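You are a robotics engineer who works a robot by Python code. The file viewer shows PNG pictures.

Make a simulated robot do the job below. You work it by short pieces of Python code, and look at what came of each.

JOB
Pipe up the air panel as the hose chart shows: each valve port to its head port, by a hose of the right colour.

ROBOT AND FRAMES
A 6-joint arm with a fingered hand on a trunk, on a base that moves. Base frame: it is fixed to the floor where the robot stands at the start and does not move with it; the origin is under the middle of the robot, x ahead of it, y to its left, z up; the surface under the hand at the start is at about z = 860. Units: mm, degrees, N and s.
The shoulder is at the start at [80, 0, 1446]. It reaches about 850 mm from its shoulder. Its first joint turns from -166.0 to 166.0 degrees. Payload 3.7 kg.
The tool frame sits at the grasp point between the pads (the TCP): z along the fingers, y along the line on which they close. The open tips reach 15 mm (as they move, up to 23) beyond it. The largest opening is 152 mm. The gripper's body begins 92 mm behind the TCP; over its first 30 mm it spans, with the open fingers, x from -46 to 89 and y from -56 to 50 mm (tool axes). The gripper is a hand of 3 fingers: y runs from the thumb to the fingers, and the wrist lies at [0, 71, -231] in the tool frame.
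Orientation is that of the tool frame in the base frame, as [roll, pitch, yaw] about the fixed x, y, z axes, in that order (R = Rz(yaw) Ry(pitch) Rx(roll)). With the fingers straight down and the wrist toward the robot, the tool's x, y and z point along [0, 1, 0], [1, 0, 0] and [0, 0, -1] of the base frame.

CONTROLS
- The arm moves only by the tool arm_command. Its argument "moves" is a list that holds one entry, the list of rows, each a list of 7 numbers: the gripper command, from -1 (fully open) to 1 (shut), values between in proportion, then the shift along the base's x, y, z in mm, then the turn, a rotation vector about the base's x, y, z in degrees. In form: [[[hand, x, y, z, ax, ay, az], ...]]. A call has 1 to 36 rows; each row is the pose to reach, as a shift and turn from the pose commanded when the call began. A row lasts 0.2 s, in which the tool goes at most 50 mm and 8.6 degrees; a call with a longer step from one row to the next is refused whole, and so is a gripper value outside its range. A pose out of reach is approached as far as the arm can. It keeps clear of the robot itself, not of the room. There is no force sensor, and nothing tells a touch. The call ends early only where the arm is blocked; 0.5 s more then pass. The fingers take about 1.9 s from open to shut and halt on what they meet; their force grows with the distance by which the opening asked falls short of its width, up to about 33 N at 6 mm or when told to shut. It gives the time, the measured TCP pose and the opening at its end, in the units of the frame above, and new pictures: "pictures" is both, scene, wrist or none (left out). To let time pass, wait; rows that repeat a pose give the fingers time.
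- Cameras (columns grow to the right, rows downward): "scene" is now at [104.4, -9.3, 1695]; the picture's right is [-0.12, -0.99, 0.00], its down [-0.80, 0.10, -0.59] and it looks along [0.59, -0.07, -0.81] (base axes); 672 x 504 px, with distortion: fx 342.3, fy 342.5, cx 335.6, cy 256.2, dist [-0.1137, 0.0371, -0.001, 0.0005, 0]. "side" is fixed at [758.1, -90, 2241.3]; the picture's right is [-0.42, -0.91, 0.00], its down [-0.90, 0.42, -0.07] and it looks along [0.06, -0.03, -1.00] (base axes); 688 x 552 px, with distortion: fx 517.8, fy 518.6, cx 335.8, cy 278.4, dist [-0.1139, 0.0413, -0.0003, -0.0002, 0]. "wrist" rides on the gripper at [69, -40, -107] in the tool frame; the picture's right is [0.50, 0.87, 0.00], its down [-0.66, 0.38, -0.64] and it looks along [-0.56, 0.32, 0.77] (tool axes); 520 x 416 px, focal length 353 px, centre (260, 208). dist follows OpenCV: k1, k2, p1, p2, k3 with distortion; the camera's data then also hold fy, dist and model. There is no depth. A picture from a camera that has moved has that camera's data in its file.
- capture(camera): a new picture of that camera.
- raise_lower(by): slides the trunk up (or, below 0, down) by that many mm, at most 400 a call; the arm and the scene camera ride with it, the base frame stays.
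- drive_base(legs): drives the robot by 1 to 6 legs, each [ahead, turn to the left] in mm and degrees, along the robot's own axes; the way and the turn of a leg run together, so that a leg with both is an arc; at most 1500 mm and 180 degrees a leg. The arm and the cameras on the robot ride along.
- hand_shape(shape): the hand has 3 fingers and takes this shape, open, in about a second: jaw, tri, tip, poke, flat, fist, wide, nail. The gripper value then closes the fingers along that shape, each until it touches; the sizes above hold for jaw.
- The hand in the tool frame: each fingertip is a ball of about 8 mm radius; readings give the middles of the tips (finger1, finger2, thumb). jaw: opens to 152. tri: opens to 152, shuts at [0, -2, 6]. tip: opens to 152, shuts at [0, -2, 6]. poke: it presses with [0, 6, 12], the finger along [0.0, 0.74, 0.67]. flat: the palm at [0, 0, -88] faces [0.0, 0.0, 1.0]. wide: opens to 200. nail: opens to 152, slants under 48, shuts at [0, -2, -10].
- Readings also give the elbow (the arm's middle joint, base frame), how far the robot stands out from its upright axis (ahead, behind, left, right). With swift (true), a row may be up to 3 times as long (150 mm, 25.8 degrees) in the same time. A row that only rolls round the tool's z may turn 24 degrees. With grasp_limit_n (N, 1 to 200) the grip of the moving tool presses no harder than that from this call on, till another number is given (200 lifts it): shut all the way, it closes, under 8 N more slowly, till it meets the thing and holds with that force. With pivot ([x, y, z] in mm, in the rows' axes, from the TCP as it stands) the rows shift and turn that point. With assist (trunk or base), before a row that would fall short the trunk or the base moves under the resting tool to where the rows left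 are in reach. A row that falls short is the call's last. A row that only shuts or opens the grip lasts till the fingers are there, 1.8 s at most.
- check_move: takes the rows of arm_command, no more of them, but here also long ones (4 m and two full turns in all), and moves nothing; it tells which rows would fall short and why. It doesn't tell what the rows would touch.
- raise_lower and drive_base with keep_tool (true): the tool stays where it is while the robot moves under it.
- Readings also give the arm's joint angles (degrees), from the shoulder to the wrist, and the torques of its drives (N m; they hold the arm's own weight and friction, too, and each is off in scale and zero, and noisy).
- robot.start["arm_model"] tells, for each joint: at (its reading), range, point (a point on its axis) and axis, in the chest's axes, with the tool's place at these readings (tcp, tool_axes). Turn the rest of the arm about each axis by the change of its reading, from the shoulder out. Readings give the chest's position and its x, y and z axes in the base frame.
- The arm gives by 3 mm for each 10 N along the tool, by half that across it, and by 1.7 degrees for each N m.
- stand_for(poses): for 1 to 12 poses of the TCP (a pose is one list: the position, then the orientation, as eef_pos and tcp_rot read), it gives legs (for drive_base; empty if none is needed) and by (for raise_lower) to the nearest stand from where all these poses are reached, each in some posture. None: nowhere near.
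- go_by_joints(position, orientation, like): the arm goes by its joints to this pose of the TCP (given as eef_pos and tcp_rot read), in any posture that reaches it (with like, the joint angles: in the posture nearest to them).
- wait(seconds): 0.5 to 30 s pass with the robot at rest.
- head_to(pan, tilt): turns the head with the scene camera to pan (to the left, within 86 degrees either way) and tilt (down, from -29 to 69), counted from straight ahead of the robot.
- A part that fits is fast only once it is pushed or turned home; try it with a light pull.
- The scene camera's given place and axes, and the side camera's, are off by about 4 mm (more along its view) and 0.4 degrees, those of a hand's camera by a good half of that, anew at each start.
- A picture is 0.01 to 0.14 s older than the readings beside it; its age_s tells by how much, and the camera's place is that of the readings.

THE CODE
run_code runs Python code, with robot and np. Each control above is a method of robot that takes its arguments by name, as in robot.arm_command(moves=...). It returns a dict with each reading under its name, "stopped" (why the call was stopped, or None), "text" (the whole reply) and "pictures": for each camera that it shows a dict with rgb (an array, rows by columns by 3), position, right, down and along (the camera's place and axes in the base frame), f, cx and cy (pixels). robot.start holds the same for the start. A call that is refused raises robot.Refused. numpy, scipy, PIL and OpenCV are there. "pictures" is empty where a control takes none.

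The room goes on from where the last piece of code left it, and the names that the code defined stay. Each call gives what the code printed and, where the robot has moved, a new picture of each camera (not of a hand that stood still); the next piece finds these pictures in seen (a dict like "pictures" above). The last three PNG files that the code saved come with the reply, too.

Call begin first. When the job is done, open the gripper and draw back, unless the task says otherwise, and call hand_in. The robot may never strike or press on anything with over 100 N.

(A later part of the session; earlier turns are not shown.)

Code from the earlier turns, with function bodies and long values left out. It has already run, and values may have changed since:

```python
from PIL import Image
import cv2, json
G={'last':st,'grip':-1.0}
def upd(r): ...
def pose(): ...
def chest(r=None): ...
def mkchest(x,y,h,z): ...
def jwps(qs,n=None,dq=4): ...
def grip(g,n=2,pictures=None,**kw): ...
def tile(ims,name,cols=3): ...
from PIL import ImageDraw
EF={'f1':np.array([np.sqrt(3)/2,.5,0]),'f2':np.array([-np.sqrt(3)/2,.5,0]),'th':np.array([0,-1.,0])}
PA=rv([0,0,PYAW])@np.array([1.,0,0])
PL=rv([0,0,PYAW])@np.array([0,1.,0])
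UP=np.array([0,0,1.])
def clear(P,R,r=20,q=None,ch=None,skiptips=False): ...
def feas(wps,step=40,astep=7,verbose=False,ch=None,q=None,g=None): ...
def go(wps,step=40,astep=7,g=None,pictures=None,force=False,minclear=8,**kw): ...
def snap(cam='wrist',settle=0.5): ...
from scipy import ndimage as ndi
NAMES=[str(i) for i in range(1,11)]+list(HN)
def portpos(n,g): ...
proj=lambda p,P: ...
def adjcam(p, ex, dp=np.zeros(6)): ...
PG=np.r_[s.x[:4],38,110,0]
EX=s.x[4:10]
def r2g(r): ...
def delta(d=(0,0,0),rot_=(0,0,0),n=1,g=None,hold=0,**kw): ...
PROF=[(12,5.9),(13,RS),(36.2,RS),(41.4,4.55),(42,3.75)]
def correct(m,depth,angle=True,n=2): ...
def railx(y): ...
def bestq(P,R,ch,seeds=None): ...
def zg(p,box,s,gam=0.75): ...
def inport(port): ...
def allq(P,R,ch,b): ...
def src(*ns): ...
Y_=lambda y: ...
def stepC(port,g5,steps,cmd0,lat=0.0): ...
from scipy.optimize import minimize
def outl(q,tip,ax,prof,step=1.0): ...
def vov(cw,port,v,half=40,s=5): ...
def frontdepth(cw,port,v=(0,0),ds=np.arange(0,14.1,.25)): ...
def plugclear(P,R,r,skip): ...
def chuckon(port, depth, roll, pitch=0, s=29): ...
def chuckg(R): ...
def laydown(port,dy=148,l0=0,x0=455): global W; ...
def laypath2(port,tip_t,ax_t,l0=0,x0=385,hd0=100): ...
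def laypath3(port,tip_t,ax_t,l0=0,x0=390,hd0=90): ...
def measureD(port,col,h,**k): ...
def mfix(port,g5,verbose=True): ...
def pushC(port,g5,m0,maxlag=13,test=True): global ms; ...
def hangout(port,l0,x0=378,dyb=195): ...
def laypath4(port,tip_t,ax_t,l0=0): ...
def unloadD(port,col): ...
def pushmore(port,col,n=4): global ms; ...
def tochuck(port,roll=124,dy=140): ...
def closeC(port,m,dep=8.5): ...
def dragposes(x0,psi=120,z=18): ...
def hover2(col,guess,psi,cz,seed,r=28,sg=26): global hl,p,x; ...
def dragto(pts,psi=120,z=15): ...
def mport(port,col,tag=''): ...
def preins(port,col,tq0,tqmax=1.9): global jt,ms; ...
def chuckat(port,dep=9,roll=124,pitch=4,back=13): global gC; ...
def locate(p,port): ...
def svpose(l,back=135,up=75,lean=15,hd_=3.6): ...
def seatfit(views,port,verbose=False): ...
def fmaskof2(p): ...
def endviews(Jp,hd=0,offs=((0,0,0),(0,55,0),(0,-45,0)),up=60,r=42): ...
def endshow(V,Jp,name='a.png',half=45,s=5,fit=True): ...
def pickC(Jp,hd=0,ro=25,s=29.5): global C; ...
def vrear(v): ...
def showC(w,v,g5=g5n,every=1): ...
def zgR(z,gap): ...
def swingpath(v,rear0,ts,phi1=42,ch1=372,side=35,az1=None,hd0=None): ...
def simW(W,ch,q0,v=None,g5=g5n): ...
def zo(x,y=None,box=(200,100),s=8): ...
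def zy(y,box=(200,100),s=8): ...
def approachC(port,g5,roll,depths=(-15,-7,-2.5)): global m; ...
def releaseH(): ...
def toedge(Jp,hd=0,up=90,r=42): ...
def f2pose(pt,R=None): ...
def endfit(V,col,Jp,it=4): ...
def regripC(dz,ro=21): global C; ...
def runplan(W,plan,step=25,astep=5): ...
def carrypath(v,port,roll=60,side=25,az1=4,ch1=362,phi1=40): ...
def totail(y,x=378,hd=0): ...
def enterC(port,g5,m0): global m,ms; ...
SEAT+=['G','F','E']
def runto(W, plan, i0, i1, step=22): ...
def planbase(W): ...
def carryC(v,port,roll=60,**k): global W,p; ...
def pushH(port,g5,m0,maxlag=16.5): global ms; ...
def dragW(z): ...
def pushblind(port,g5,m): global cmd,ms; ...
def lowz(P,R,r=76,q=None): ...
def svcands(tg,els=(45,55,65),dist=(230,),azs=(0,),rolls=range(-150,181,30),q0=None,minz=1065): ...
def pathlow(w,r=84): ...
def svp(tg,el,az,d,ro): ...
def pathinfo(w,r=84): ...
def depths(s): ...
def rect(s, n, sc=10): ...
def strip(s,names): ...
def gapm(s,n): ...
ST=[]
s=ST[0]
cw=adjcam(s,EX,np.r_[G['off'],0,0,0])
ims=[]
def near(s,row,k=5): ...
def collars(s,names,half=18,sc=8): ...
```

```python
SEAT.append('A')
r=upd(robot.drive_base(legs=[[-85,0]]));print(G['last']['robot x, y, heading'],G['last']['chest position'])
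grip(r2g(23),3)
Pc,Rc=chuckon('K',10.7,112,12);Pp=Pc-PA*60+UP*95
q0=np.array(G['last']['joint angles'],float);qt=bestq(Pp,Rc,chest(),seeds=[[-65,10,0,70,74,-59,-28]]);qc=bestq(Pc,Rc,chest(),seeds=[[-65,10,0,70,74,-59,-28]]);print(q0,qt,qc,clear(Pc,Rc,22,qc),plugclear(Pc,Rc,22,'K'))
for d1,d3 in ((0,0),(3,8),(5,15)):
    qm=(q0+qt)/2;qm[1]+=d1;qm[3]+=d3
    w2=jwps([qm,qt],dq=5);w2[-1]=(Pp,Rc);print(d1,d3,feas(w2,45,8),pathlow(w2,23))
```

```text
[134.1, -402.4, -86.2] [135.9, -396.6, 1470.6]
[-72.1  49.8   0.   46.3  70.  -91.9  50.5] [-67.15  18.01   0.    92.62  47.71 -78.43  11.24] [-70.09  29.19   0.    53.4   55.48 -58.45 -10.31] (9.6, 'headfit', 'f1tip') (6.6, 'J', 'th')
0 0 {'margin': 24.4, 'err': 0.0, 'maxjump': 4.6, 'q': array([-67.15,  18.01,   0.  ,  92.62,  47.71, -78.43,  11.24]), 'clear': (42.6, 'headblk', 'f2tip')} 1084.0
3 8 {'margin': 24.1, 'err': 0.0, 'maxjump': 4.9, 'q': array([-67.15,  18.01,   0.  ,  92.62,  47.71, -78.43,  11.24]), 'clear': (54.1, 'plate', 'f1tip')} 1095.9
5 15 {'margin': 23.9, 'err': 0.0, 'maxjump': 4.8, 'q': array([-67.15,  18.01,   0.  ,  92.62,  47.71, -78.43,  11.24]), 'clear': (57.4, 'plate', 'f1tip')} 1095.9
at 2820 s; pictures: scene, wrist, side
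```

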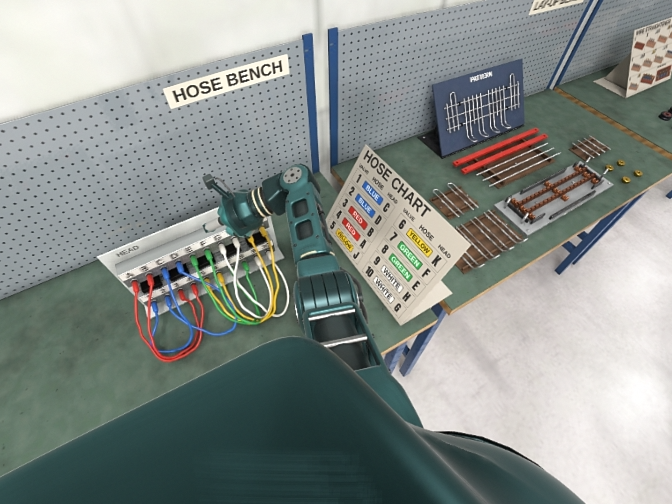

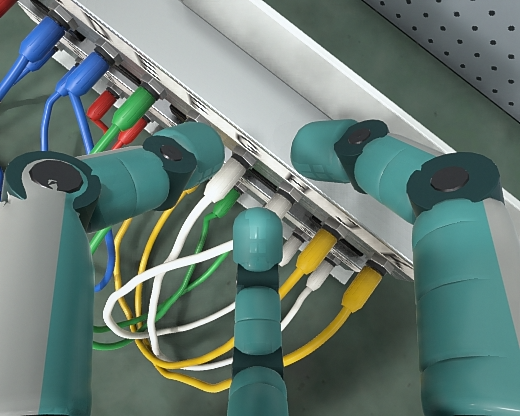

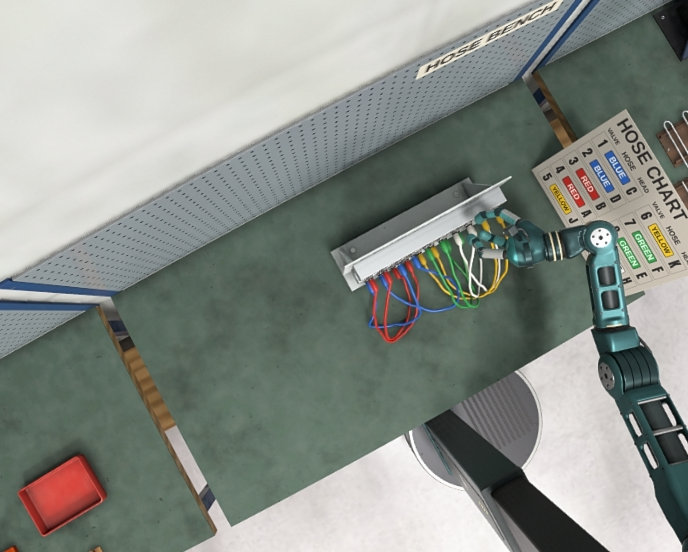

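```python
Pc,Rc=chuckon('K',10.7,120,12);gC=chuckg(Rc);Pp=Pc-PA*60+UP*95
qt=bestq(Pp,Rc,chest(),seeds=[[-65,10,0,70,74,-59,-28]]);qm=(q0+qt)/2;qm[1]+=3;qm[3]+=8
w2=jwps([qm,qt],dq=5);w2[-1]=(Pp,Rc);go(w2,step=45,astep=8,minclear=30)
go([(Pc-PA*25+UP*55-G['off'],Rc)],step=20)
m=mfix('K',gC);print([(n,frontdepth(m['cw'],n,ds=np.arange(4,17.1,.25))) for n in ('G','H','J','K')])
Image.fromarray(zg(m['p'],(0,0,520,416),2)).save('a.png')
```

```text
d,l,u [-13.1   1.1  54.7] ang [ 0.2 -0.3] [] off [-0.8  0.3  1.3  0.   0.   0. ] tq [-0.9, 11.5, 1.79, 3.89]
[('G', (4.0, 0.0)), ('H', (14.0, 49.9)), ('J', (14.0, 59.0)), ('K', (7.0, -0.1))]
at 2824 s; pictures: scene, wrist, side, a.png
```

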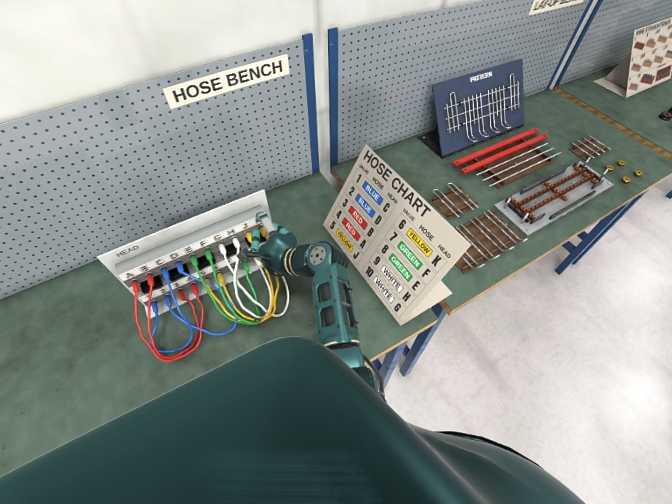

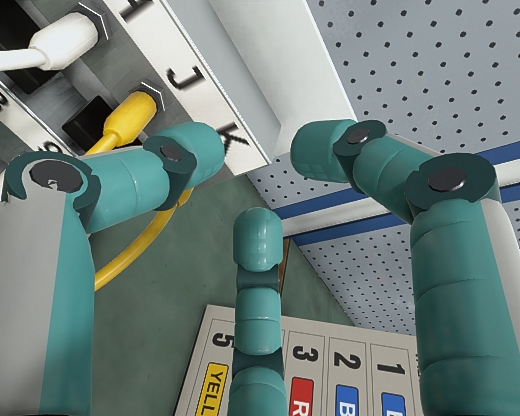

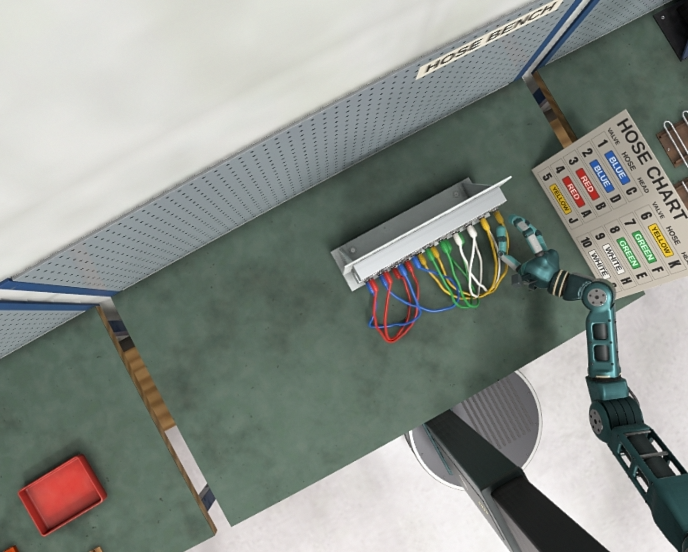

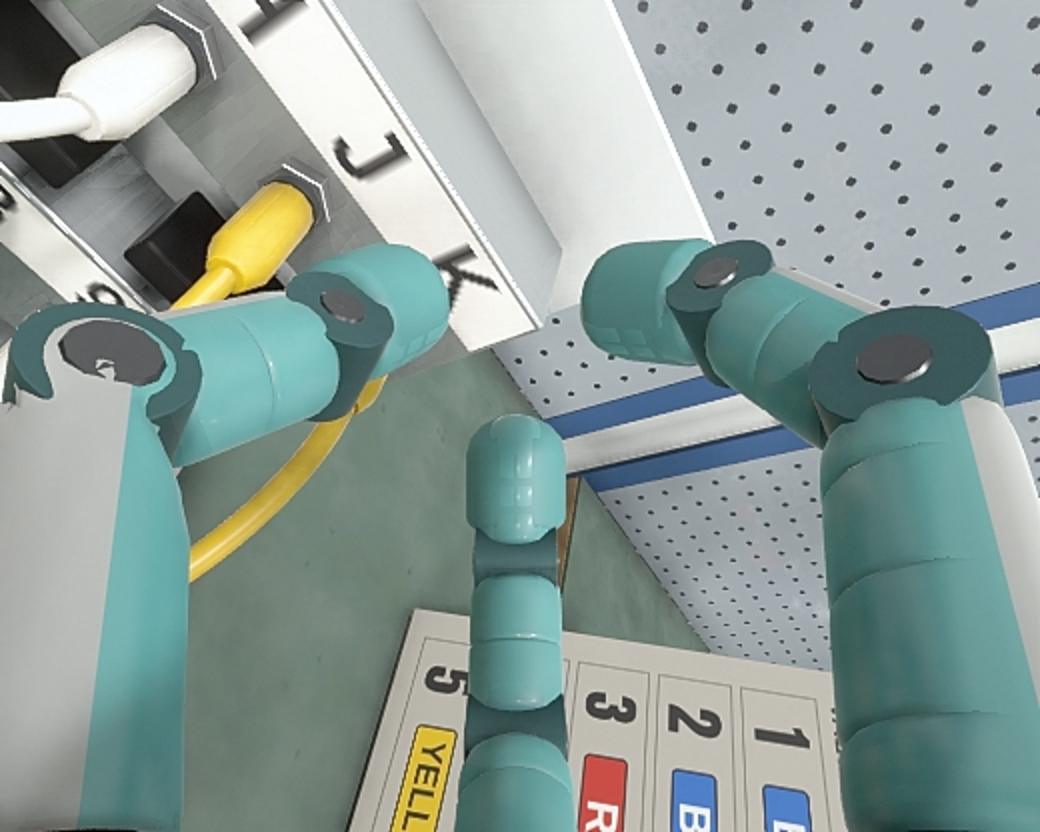

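```python
def regplugs(p,names,dep=12):
    im=cv2.GaussianBlur(np.sqrt(p['rgb'].astype(np.float32).max(-1)/255)*255,(0,0),0.8)
    def sc(d):
        cw=adjcam(p,EX,np.r_[d,0,0,0]);s=0
        for n in names:
            U,N,_=outl(cw,*inport(n)([dep,0,0]),PROF);N=N*np.sign(((U-U.mean(0))*N).sum(1))[:,None]
            a_=ndi.map_coordinates(im,(U-N*1.2).T[::-1],order=1);b_=ndi.map_coordinates(im,(U+N*1.2).T[::-1],order=1);s+=np.mean(40*np.tanh((a_-b_)/40))
        return s/len(names)-0.05*((d-G['off'])**2).sum()
    b=max(((sc(G['off']+np.array([a,b_,c])),a,b_,c) for a in (-2,0,2) for b_ in (-2,0,2) for c in (-2,0,2)))
    x0=G['off']+np.array(b[1:]);s=minimize(lambda d:-sc(d),x0,method='Nelder-Mead',options=dict(xatol=.05,fatol=.02,initial_simplex=x0+np.r_[np.zeros((1,3)),np.eye(3)]))
    return s.x,round(-s.fun,1)
d,s_=regplugs(m['p'],['H','J']);print(d,s_)
cw=adjcam(m['p'],EX,np.r_[d,0,0,0]);tile([vov(cw,n,[12,0,0],half=45,s=5) for n in ('H','J')],'a.png',2)
```

```text
[-1.61 -0.53  0.71] 34.1
at 2824 s; pictures: a.png
```

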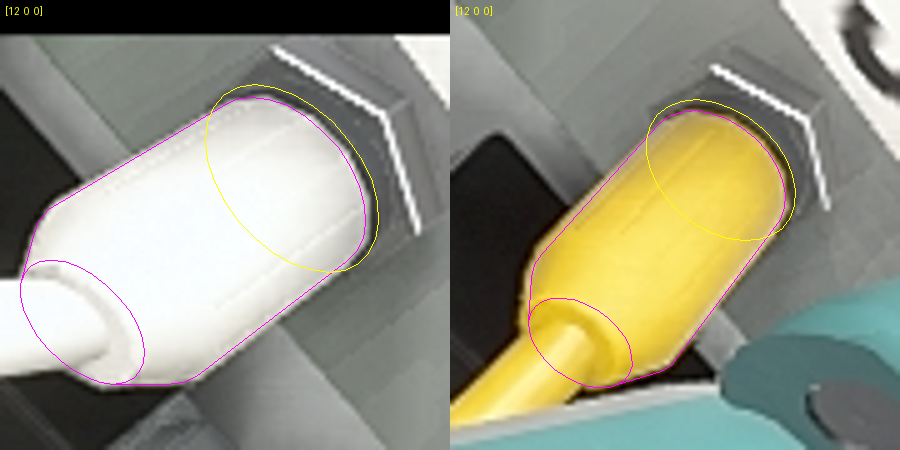

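```python
G['off']=d.copy();G['ref']=cw;G['fmask']=None
go([(Pc-PA*13+UP*22-G['off'],Rc)],step=12);m=mfix('K',gC);a1=m
print(frontdepth(m['cw'],'K',ds=np.arange(4,17.1,.25)))
delta(PA*(10.7-8-m['e'][0])-PL*m['e'][1]-UP*m['e'][2],n=4);m=mfix('K',gC);print(frontdepth(m['cw'],'K',ds=np.arange(4,17.1,.25)),frontdepth(m['cw'],'J',ds=np.arange(4,17.1,.25)))
tile([zg(k['p'],(100,40,380,290),3) for k in (a1,m)],'a.png',2)
```

```text
d,l,u [-2.   2.1 20.2] ang [0.1 0.4] ['lab0.82'] off [-1.7  0.2 -0.8  0.   0.   0. ] tq [-1.27, 11.65, 0.79, 3.73]
(10.0, 60.0)
d,l,u [2.1 0.1 0.3] ang [0.1 0.4] ['lab0.89'] off [-1.7  0.5 -1.5  0.   0.   0. ] tq [-0.76, 11.8, 1.1, 3.47]
(9.25, 49.3) (10.0, 51.3)
at 2827 s; pictures: scene, wrist, side, a.png
```

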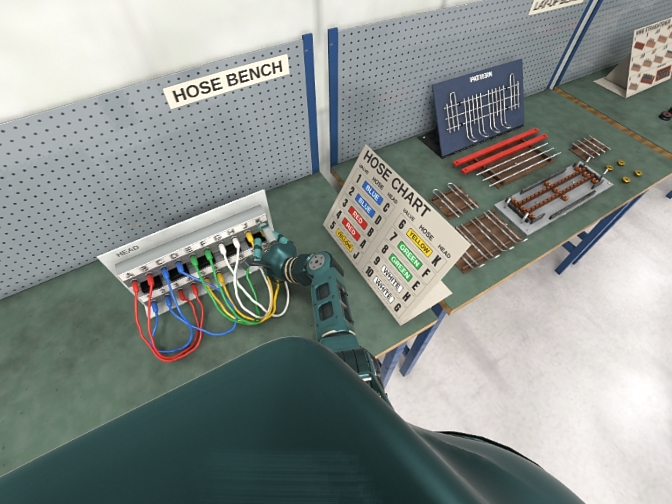

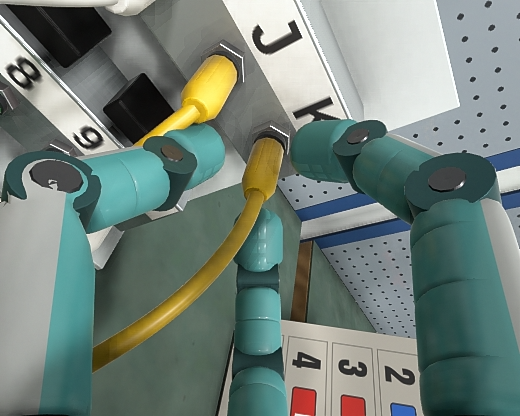

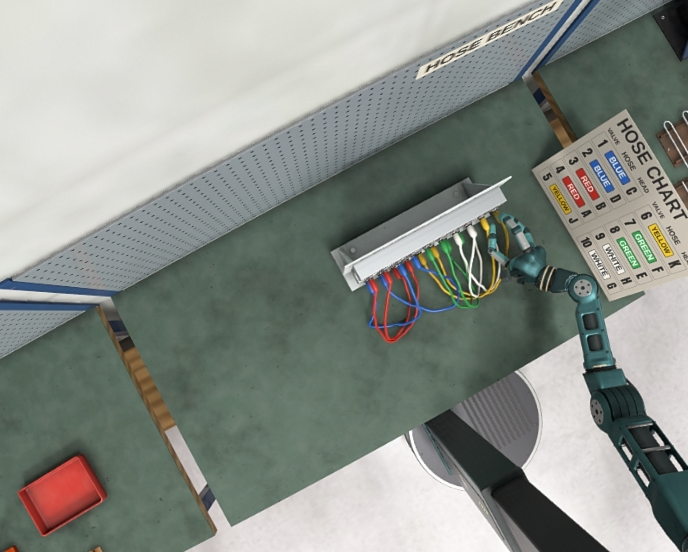

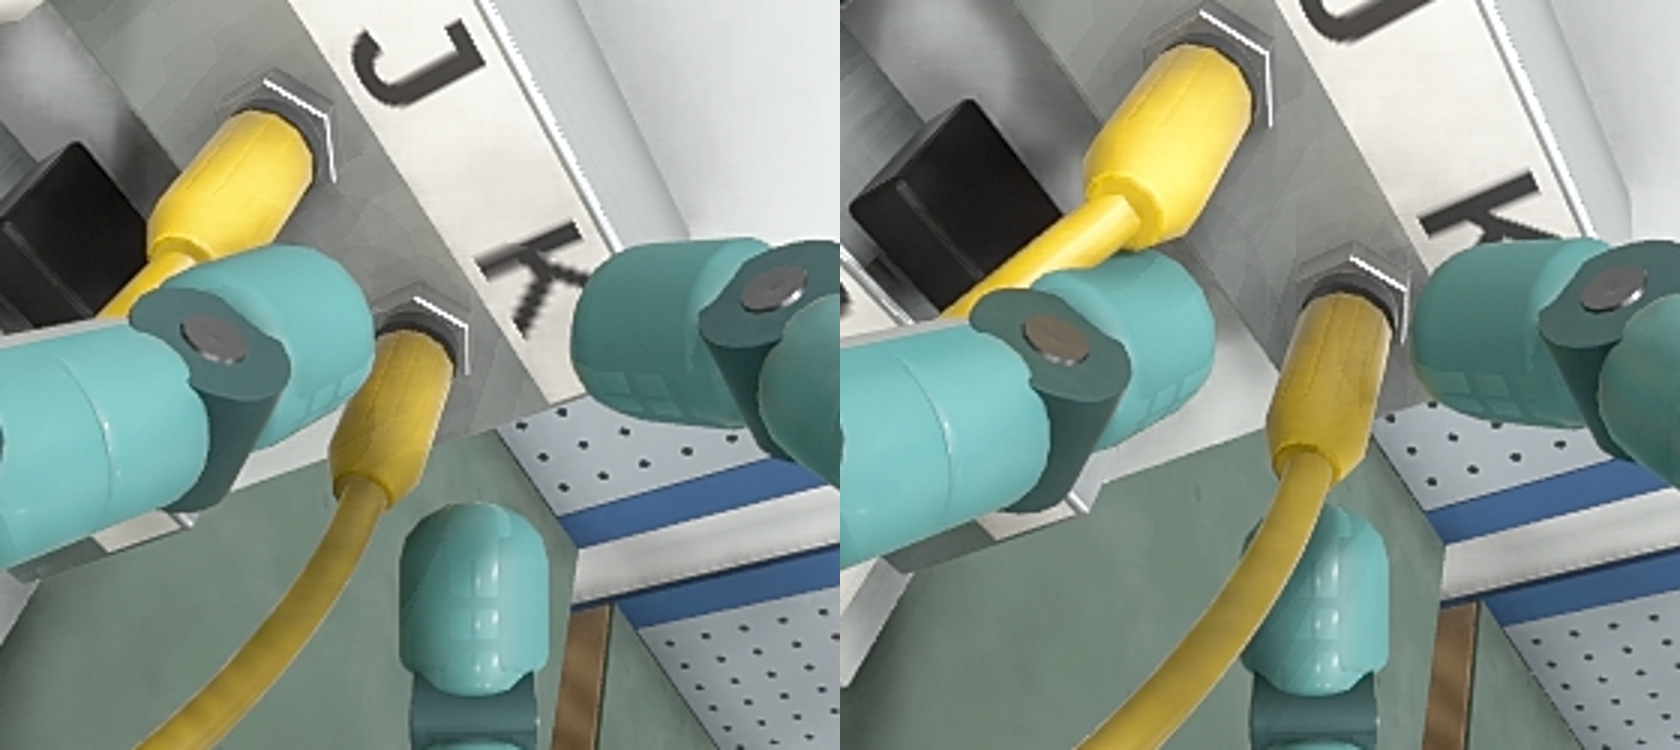

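```python
def regplugs(p,deps,off=None):
    off=G['off'] if off is None else off
    im=cv2.GaussianBlur(np.sqrt(p['rgb'].astype(np.float32).max(-1)/255)*255,(0,0),0.8);fing=ndi.binary_dilation(fmaskof2(p),iterations=2).astype(float)
    def sc(d):
        cw=adjcam(p,EX,np.r_[d,0,0,0]);s=0
        for n,dep in deps.items():
            U,N,_=outl(cw,*inport(n)([dep,0,0]),PROF);N=N*np.sign(((U-U.mean(0))*N).sum(1))[:,None]
            a_=ndi.map_coordinates(im,(U-N*1.2).T[::-1],order=1);b_=ndi.map_coordinates(im,(U+N*1.2).T[::-1],order=1);s+=np.mean(40*np.tanh((a_-b_)/40))
        return s/len(deps)-0.1*((d-off)**2).sum()
    b=max(((sc(off+np.array([a,b_,c])),a,b_,c) for a in (-2,0,2) for b_ in (-2,0,2) for c in (-2,0,2)))
    x0=off+np.array(b[1:]);s=minimize(lambda d:-sc(d),x0,method='Nelder-Mead',options=dict(xatol=.05,fatol=.02,initial_simplex=x0+np.r_[np.zeros((1,3)),np.eye(3)]))
    return s.x,round(-s.fun,1)
d,s_=regplugs(m['p'],{'J':12,'K':10.9});print(d,s_)
cw=adjcam(m['p'],EX,np.r_[d,0,0,0]);tile([vov(cw,n,[dp,0,0],half=45,s=5) for n,dp in (('J',12),('K',10.9))],'a.png',2)
print([frontdepth(cw,n,ds=np.arange(4,17.1,.25)) for n in 'JK'])
G['off']=d.copy();G['ref']=cw;G['fmask']=None
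m=mfix('K',gC)
```

```text
[-0.56  0.06 -0.88] 23.2
[(11.25, 59.7), (10.25, 59.5)]
d,l,u [ 3.2 -0.3  0.8] ang [0.1 0.4] ['lab0.99'] off [-0.6  0.  -0.8  0.   0.   0. ] tq [-0.92, 11.6, 1.6, 3.65]
at 2828 s; pictures: scene, wrist, side, a.png
```

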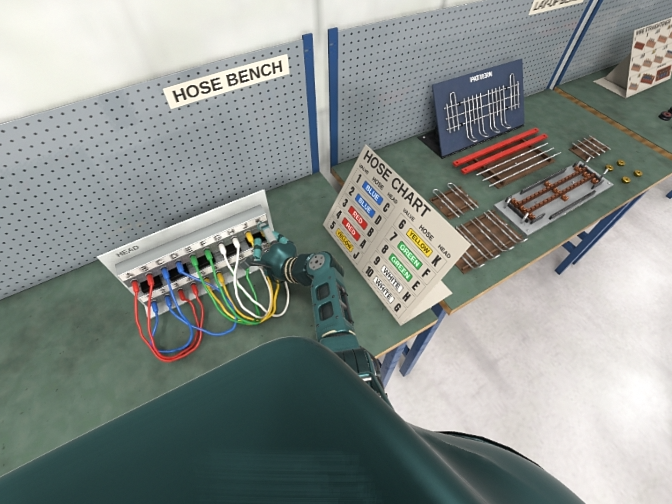

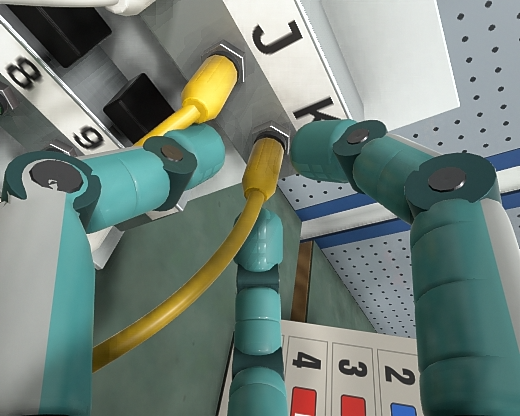

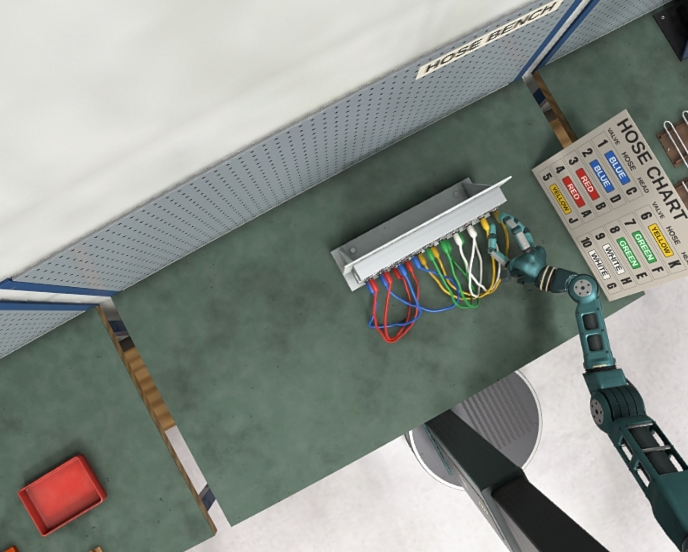

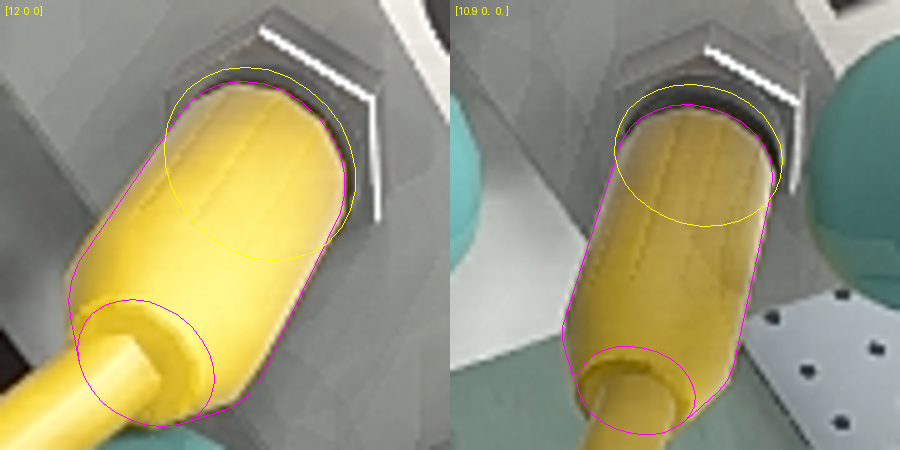

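```python
grip(r2g(20),2);correct(m,11.5,angle=False);m=mfix('K',gC);print(frontdepth(m['cw'],'K'));m0=m
if np.abs(m['e']-[11.5,0,0]).max()>0.9: correct(m,11.5,angle=False);m0=mfix('K',gC)
grip(1,3,grasp_limit_n=5);print(G['last']['fingertips']);grip(1,3,grasp_limit_n=22);m2=mfix('K',gC);print(frontdepth(m2['cw'],'K'),G['last']['fingertips'])
tile([zg(k['p'],(205,115,315,225),6) for k in (m0,m2)],'a.png',2)
```

```text
d,l,u [12.9 -0.4 -0.5] ang [0.2 0.4] ['lab0.97'] off [-0.5 -1.  -1.6  0.   0.   0. ] tq [-1.07, 12.77, 0.52, 4.39]
(11.0, 57.0)
d,l,u [10.9  0.2 -0.2] ang [0.1 0.4] ['lab0.98'] off [-0.5 -0.9 -0.2  0.   0.   0. ] tq [-1.27, 12.71, 0.7, 3.08]
[[11.9, 6.5, 6.0], [-14.4, 7.8, 7.9], [-0.3, -9.8, 5.8]]
d,l,u [10.7  1.   0.2] ang [0.1 0.5] ['lab0.97'] off [-0.5 -1.  -0.4  0.   0.   0. ] tq [-0.5, 13.09, 0.99, 3.19]
(10.25, 18.5) [[9.4, 5.9, 4.4], [-13.8, 8.8, 6.3], [-0.4, -8.4, 4.6]]
at 2835 s; pictures: scene, wrist, side, a.png
```

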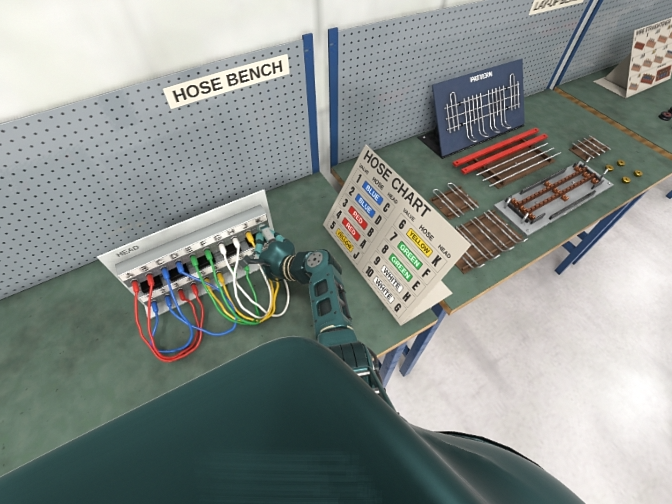

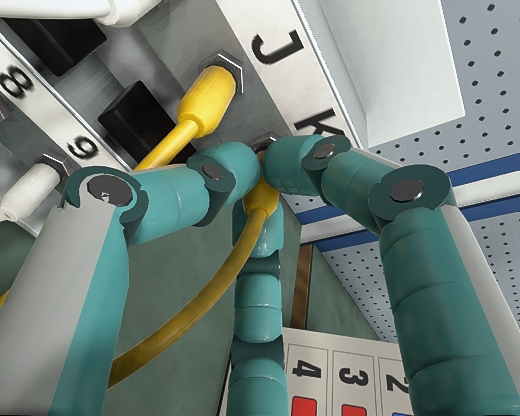

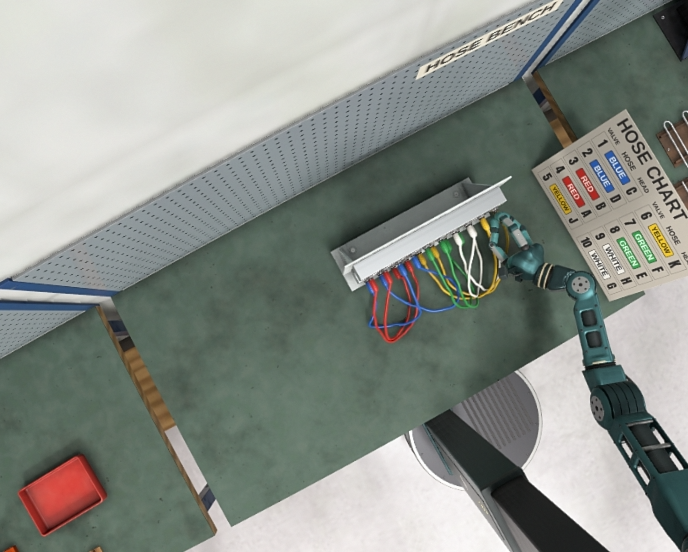

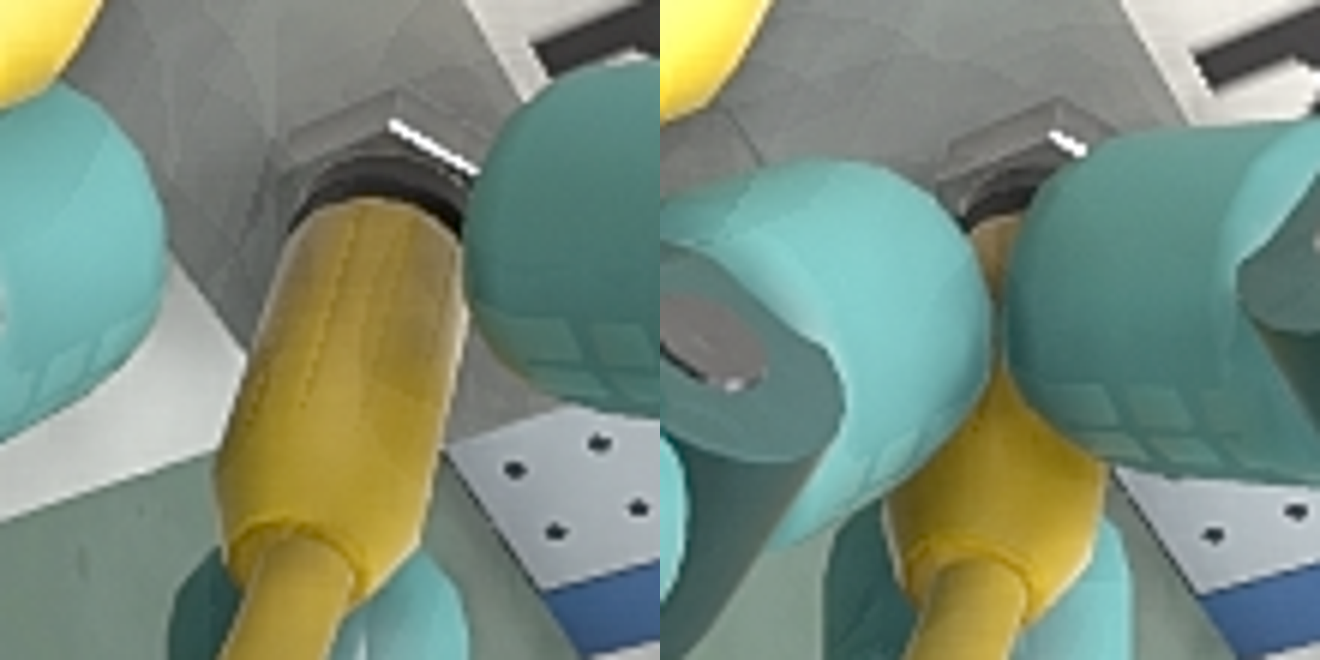

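```python
cmd=m2['e'][0];ms=[m2]
ms+=stepC('K',gC,[-2,-2,-1.5,5.5,2,2,2,2],cmd)
print([frontdepth(k['cw'],'K') for k in ms])
def ctile(ms,port,name,half=20,sc=7,cols=5):
    ims=[]
    for k in ms:
        u,v=proj(k['cw'],portpos(port,PG)+UP*3+PL*3)[0].round().astype(int);I=Image.fromarray(zg(k['p'],(u-half,v-half,u+half,v+half),sc,0.6));ImageDraw.Draw(I).text((4,4),'%.1f'%k.get('cmd',0),fill=(255,255,0));ims.append(np.array(I))
    tile(ims,name,cols)
ctile(ms,'K','a.png')
```

```text
cmd 8.7 d,l,u [10.4  1.   0.2] ang [0.  0.5] 1 tq [-0.54, 10.33, 1.14, 2.65, 0.64, 0.18, 0.14] tips [4.4 6.3 4.6]
cmd 6.7 d,l,u [10.3  0.9  0.3] ang [0.1 0.5] 1 tq [0.7, 10.0, 1.03, 2.76, 0.58, -0.01, 0.34] tips [4.4 6.3 4.6]
cmd 5.2 d,l,u [11.1  0.4  0.2] ang [-0.   0.5] 1 tq [0.3, 8.58, 0.91, 2.71, 0.54, -0.18, 0.21] tips [4.4 6.3 4.6]
cmd 10.7 d,l,u [10.5  0.9  0.3] ang [0.1 0.4] 1 tq [-0.62, 12.35, 0.72, 3.01, 0.77, 0.38, 0.17] tips [4.4 6.3 4.6]
cmd 12.7 d,l,u [10.7  1.   0.2] ang [0.1 0.4] 1 tq [-0.94, 14.25, 1.79, 3.58, 0.85, 0.87, 0.16] tips [4.4 6.3 4.6]
cmd 14.7 d,l,u [10.9  1.1  0. ] ang [0.1 0.4] 1 tq [-2.0, 14.02, 1.38, 4.1, 0.89, 0.9, 0.07] tips [4.4 6.3 4.6]
cmd 16.7 d,l,u [13.   0.4 -0.6] ang [0.1 0.4] 1 tq [-1.46, 16.65, 1.2, 4.25, 0.95, 1.33, 0.05] tips [4.4 6.3 4.6]
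cmd 18.7 d,l,u [12.6  1.  -0.3] ang [0.1 0.4] 1 tq [-1.67, 15.56, 0.56, 3.55, 0.83, 1.27, 0.15] tips [4.4 6.3 4.6]
[(10.25, 18.5), (10.0, 18.3), (10.25, 19.9), (10.25, 18.3), (10.0, 17.9), (10.0, 17.8), (10.0, 16.6), (10.75, 16.6), (11.25, 17.3)]
at 2842 s; pictures: scene, wrist, side, a.png
```

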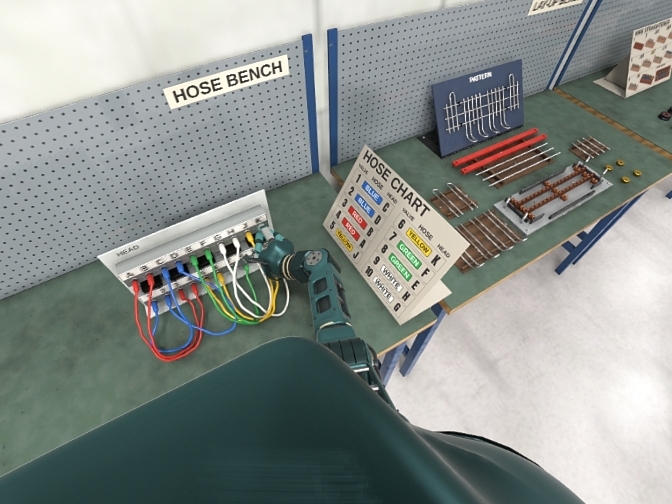

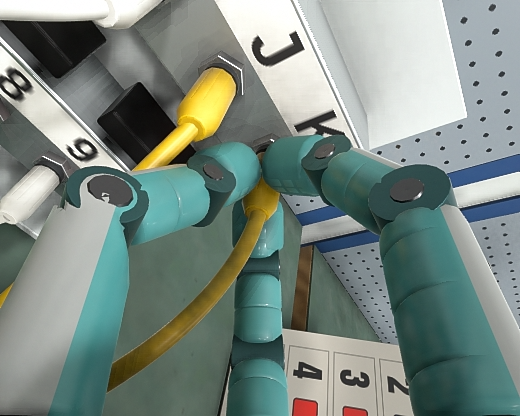

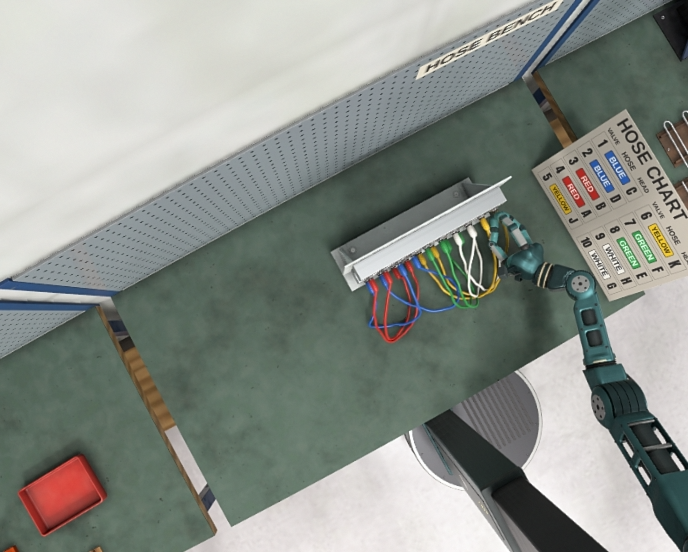

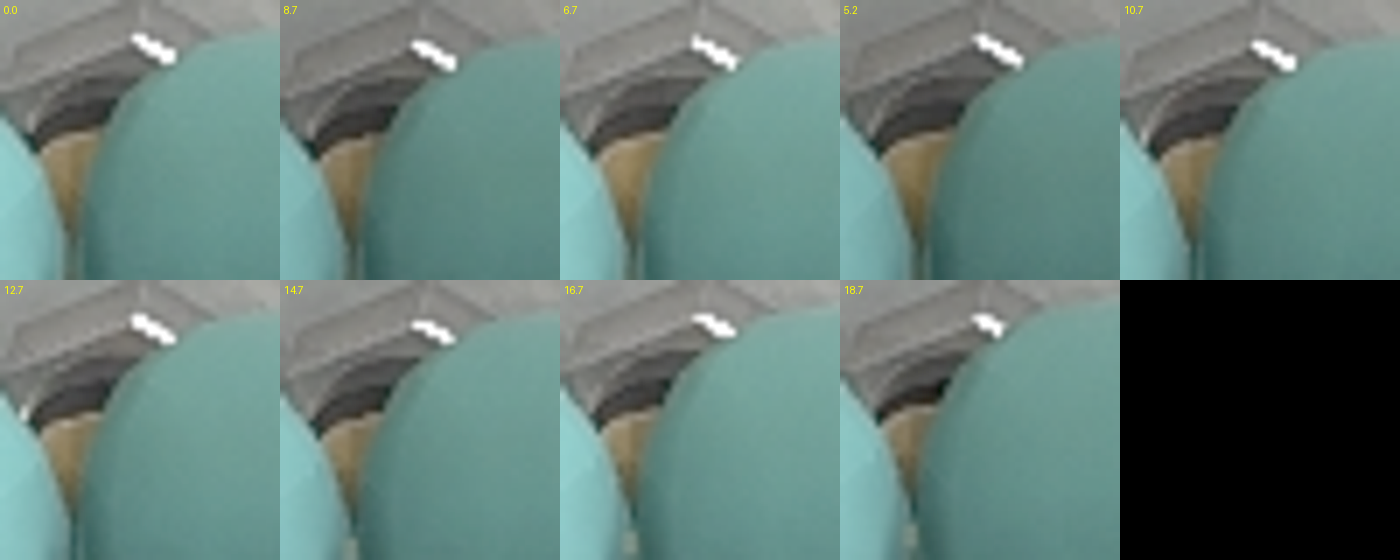

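```python
ms2=[ms[-1]]+stepC('K',gC,[2,2,1.5,1.5],ms[-1]['cmd'])
print([frontdepth(k['cw'],'K') for k in ms2]);ctile(ms2,'K','a.png')
```

```text
cmd 20.7 d,l,u [14.   0.8 -0.5] ang [0.2 0.4] 1 tq [-1.51, 16.68, 1.28, 3.87, 0.95, 1.64, 0.16] tips [4.4 6.3 4.6]
cmd 22.7 d,l,u [14.4  0.9 -0.5] ang [0.2 0.4] 1 tq [-2.22, 17.09, 1.19, 5.93, 1.07, 1.83, 0.13] tips [4.4 6.3 4.6]
cmd 24.2 d,l,u [14.   1.2 -0.3] ang [0.1 0.2] 1 tq [-2.43, 18.77, 1.02, 5.22, 1.26, 1.91, -0.06] tips [4.4 6.3 4.6]
cmd 25.7 d,l,u [14.2  1.2 -0.3] ang [0.2 0.2] 1 tq [-1.98, 20.29, 1.42, 5.81, 1.43, 2.31, -0.06] tips [4.4 6.3 4.6]
[(11.25, 17.3), (12.0, 16.8), (12.25, 15.6), (12.25, 15.8), (12.25, 15.4)]
at 2846 s; pictures: scene, wrist, side, a.png
```

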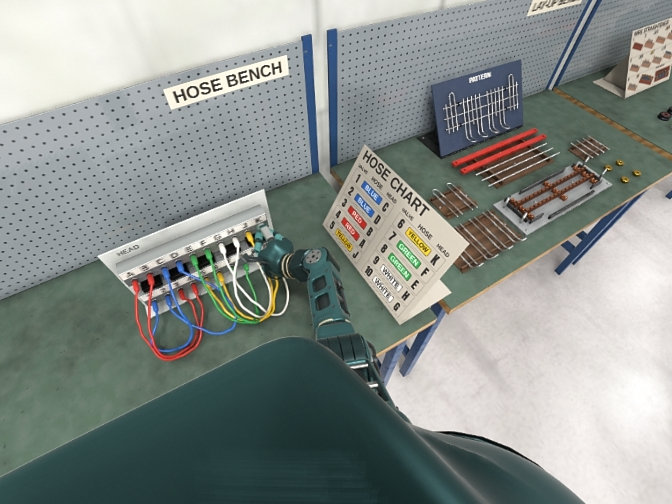

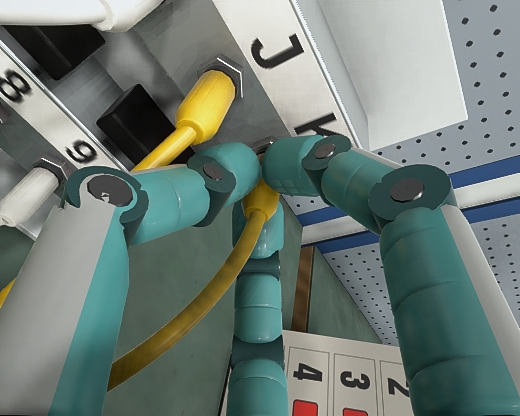

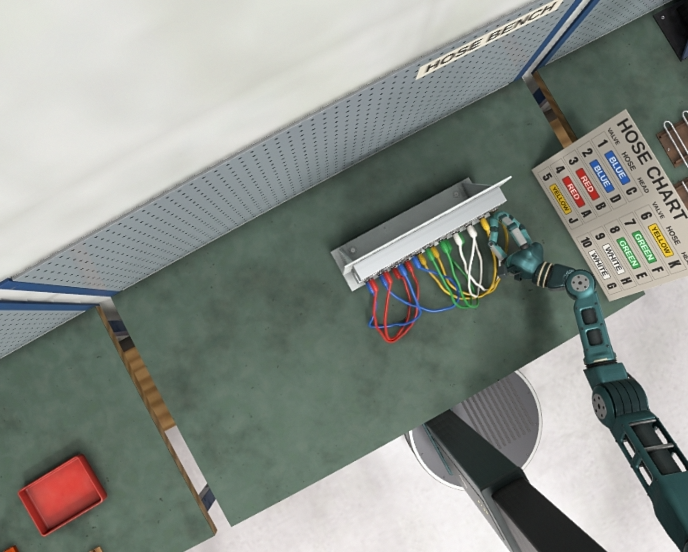

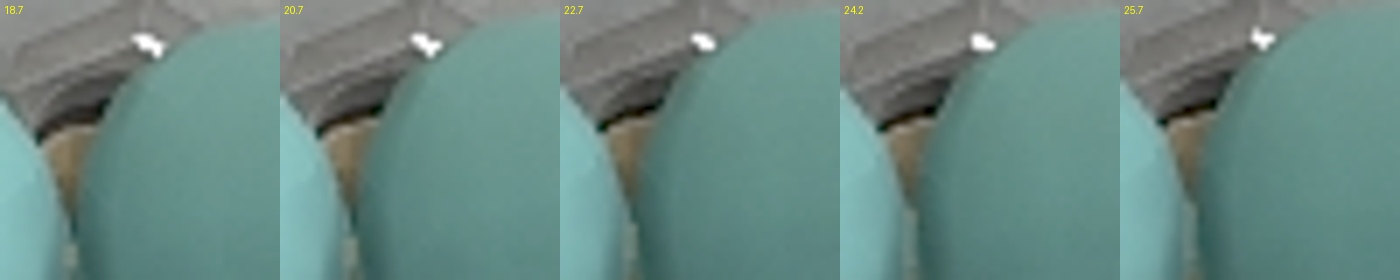

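```python
ms3=[ms2[-1]]+stepC('K',gC,[-6,-6,-2,-2,-2,-1.5,-1.5],ms2[-1]['cmd'])
print([frontdepth(k['cw'],'K') for k in ms3]);ctile(ms3,'K','a.png')
```

```text
cmd 19.7 d,l,u [13.9  1.2 -0.3] ang [0.1 0.3] 1 tq [-1.79, 16.31, 1.06, 3.96, 0.9, 1.37, 0.07] tips [4.4 6.3 4.6]
cmd 13.7 d,l,u [12.8  1.4  0. ] ang [0.1 0.4] 1 tq [-0.52, 14.06, 1.72, 4.53, 0.87, 0.87, 0.09] tips [4.4 6.3 4.6]
cmd 11.7 d,l,u [12.7  1.2  0.1] ang [0.1 0.4] 1 tq [0.39, 12.69, 1.49, 3.47, 0.73, 0.86, 0.17] tips [4.4 6.3 4.6]
cmd 9.7 d,l,u [12.4  1.   0.2] ang [0.1 0.4] 1 tq [0.65, 10.99, 1.4, 3.36, 0.56, 0.51, 0.31] tips [4.4 6.3 4.6]
cmd 7.7 d,l,u [12.4  0.9  0.1] ang [0.  0.3] 1 tq [0.23, 9.3, 1.25, 1.75, 0.52, 0.0, 0.2] tips [4.4 6.3 4.6]
cmd 6.2 d,l,u [12.2  0.7  0.3] ang [0.1 0.4] 1 tq [0.82, 8.79, 0.74, 2.49, 0.47, -0.14, 0.2] tips [4.4 6.3 4.6]
cmd 4.7 d,l,u [10.9  0.5  0.4] ang [0.2 0.4] 1 tq [0.78, 9.0, 1.41, 3.33, 0.58, -0.06, 0.23] tips [4.4 6.3 4.6]
[(12.25, 15.4), (12.25, 15.5), (12.0, 16.7), (11.75, 17.8), (11.75, 17.9), (11.75, 18.5), (11.5, 19.4), (10.0, 18.5)]
at 2853 s; pictures: scene, wrist, side, a.png
```

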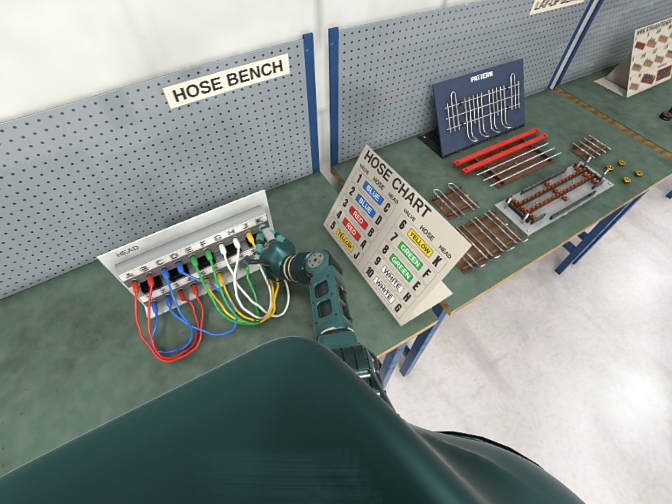

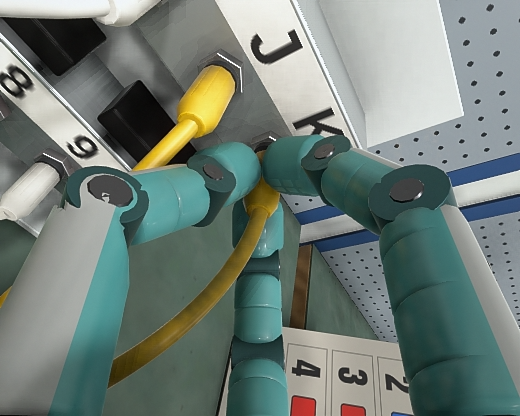

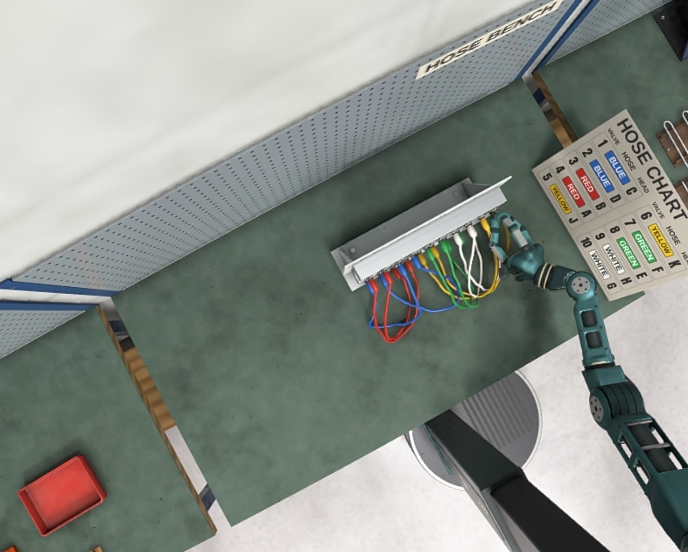

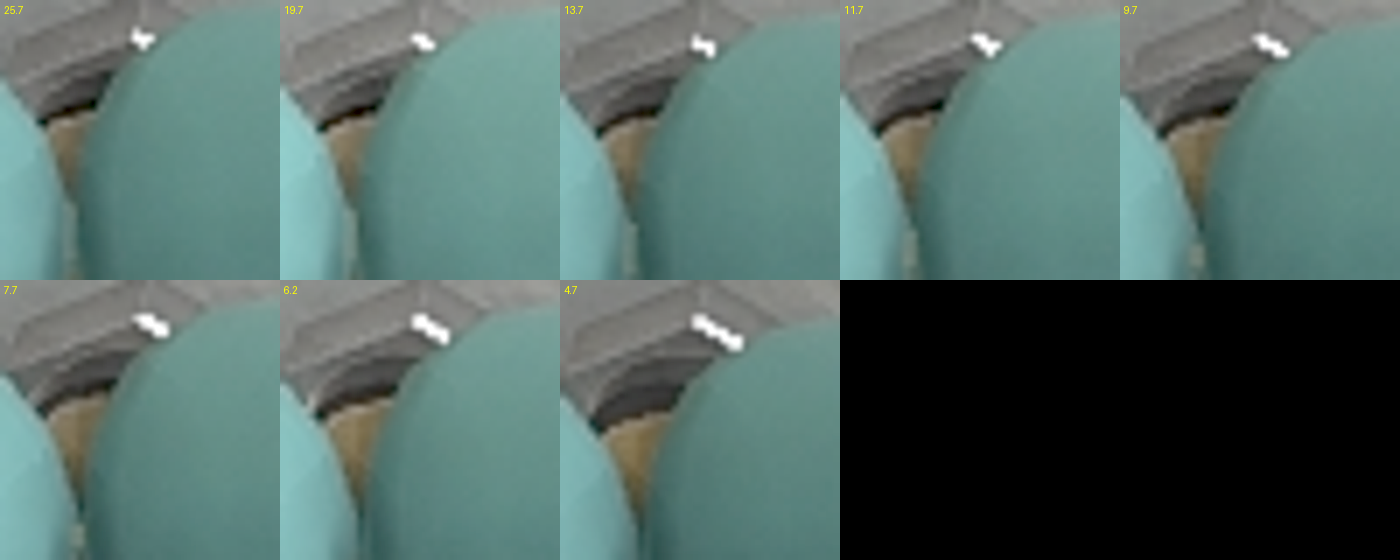

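```python
ms4=[ms3[-1]]
for k in range(3):
    ms4+=stepC('K',gC,[-1.5],ms4[-1]['cmd']);f_=frontdepth(ms4[-1]['cw'],'K');print(f_)
    if f_[0]<8.3: break
ctile(ms4,'K','a.png')
```

```text
cmd 3.2 d,l,u [8.5 1.2 0.9] ang [0.1 0.5] 1 tq [0.21, 8.95, 0.48, 2.77, 0.62, -0.16, 0.14] tips [4.4 6.3 4.6]
(9.0, 18.8)
cmd 1.7 d,l,u [1.4 0.4 0.4] ang [0.1 0.5] 1 tq [-0.61, 11.93, 1.01, 3.16, 0.82, 0.8, 0.13] tips [4.4 6.3 4.6]
(8.5, 18.4)
cmd 0.2 d,l,u [ 1.1  0.  -0.1] ang [0.1 0.4] 1 tq [-1.03, 13.2, 1.14, 3.34, 0.96, 0.53, 0.08] tips [4.4 6.3 4.6]
(8.75, 22.3)
at 2856 s; pictures: scene, wrist, side, a.png
```

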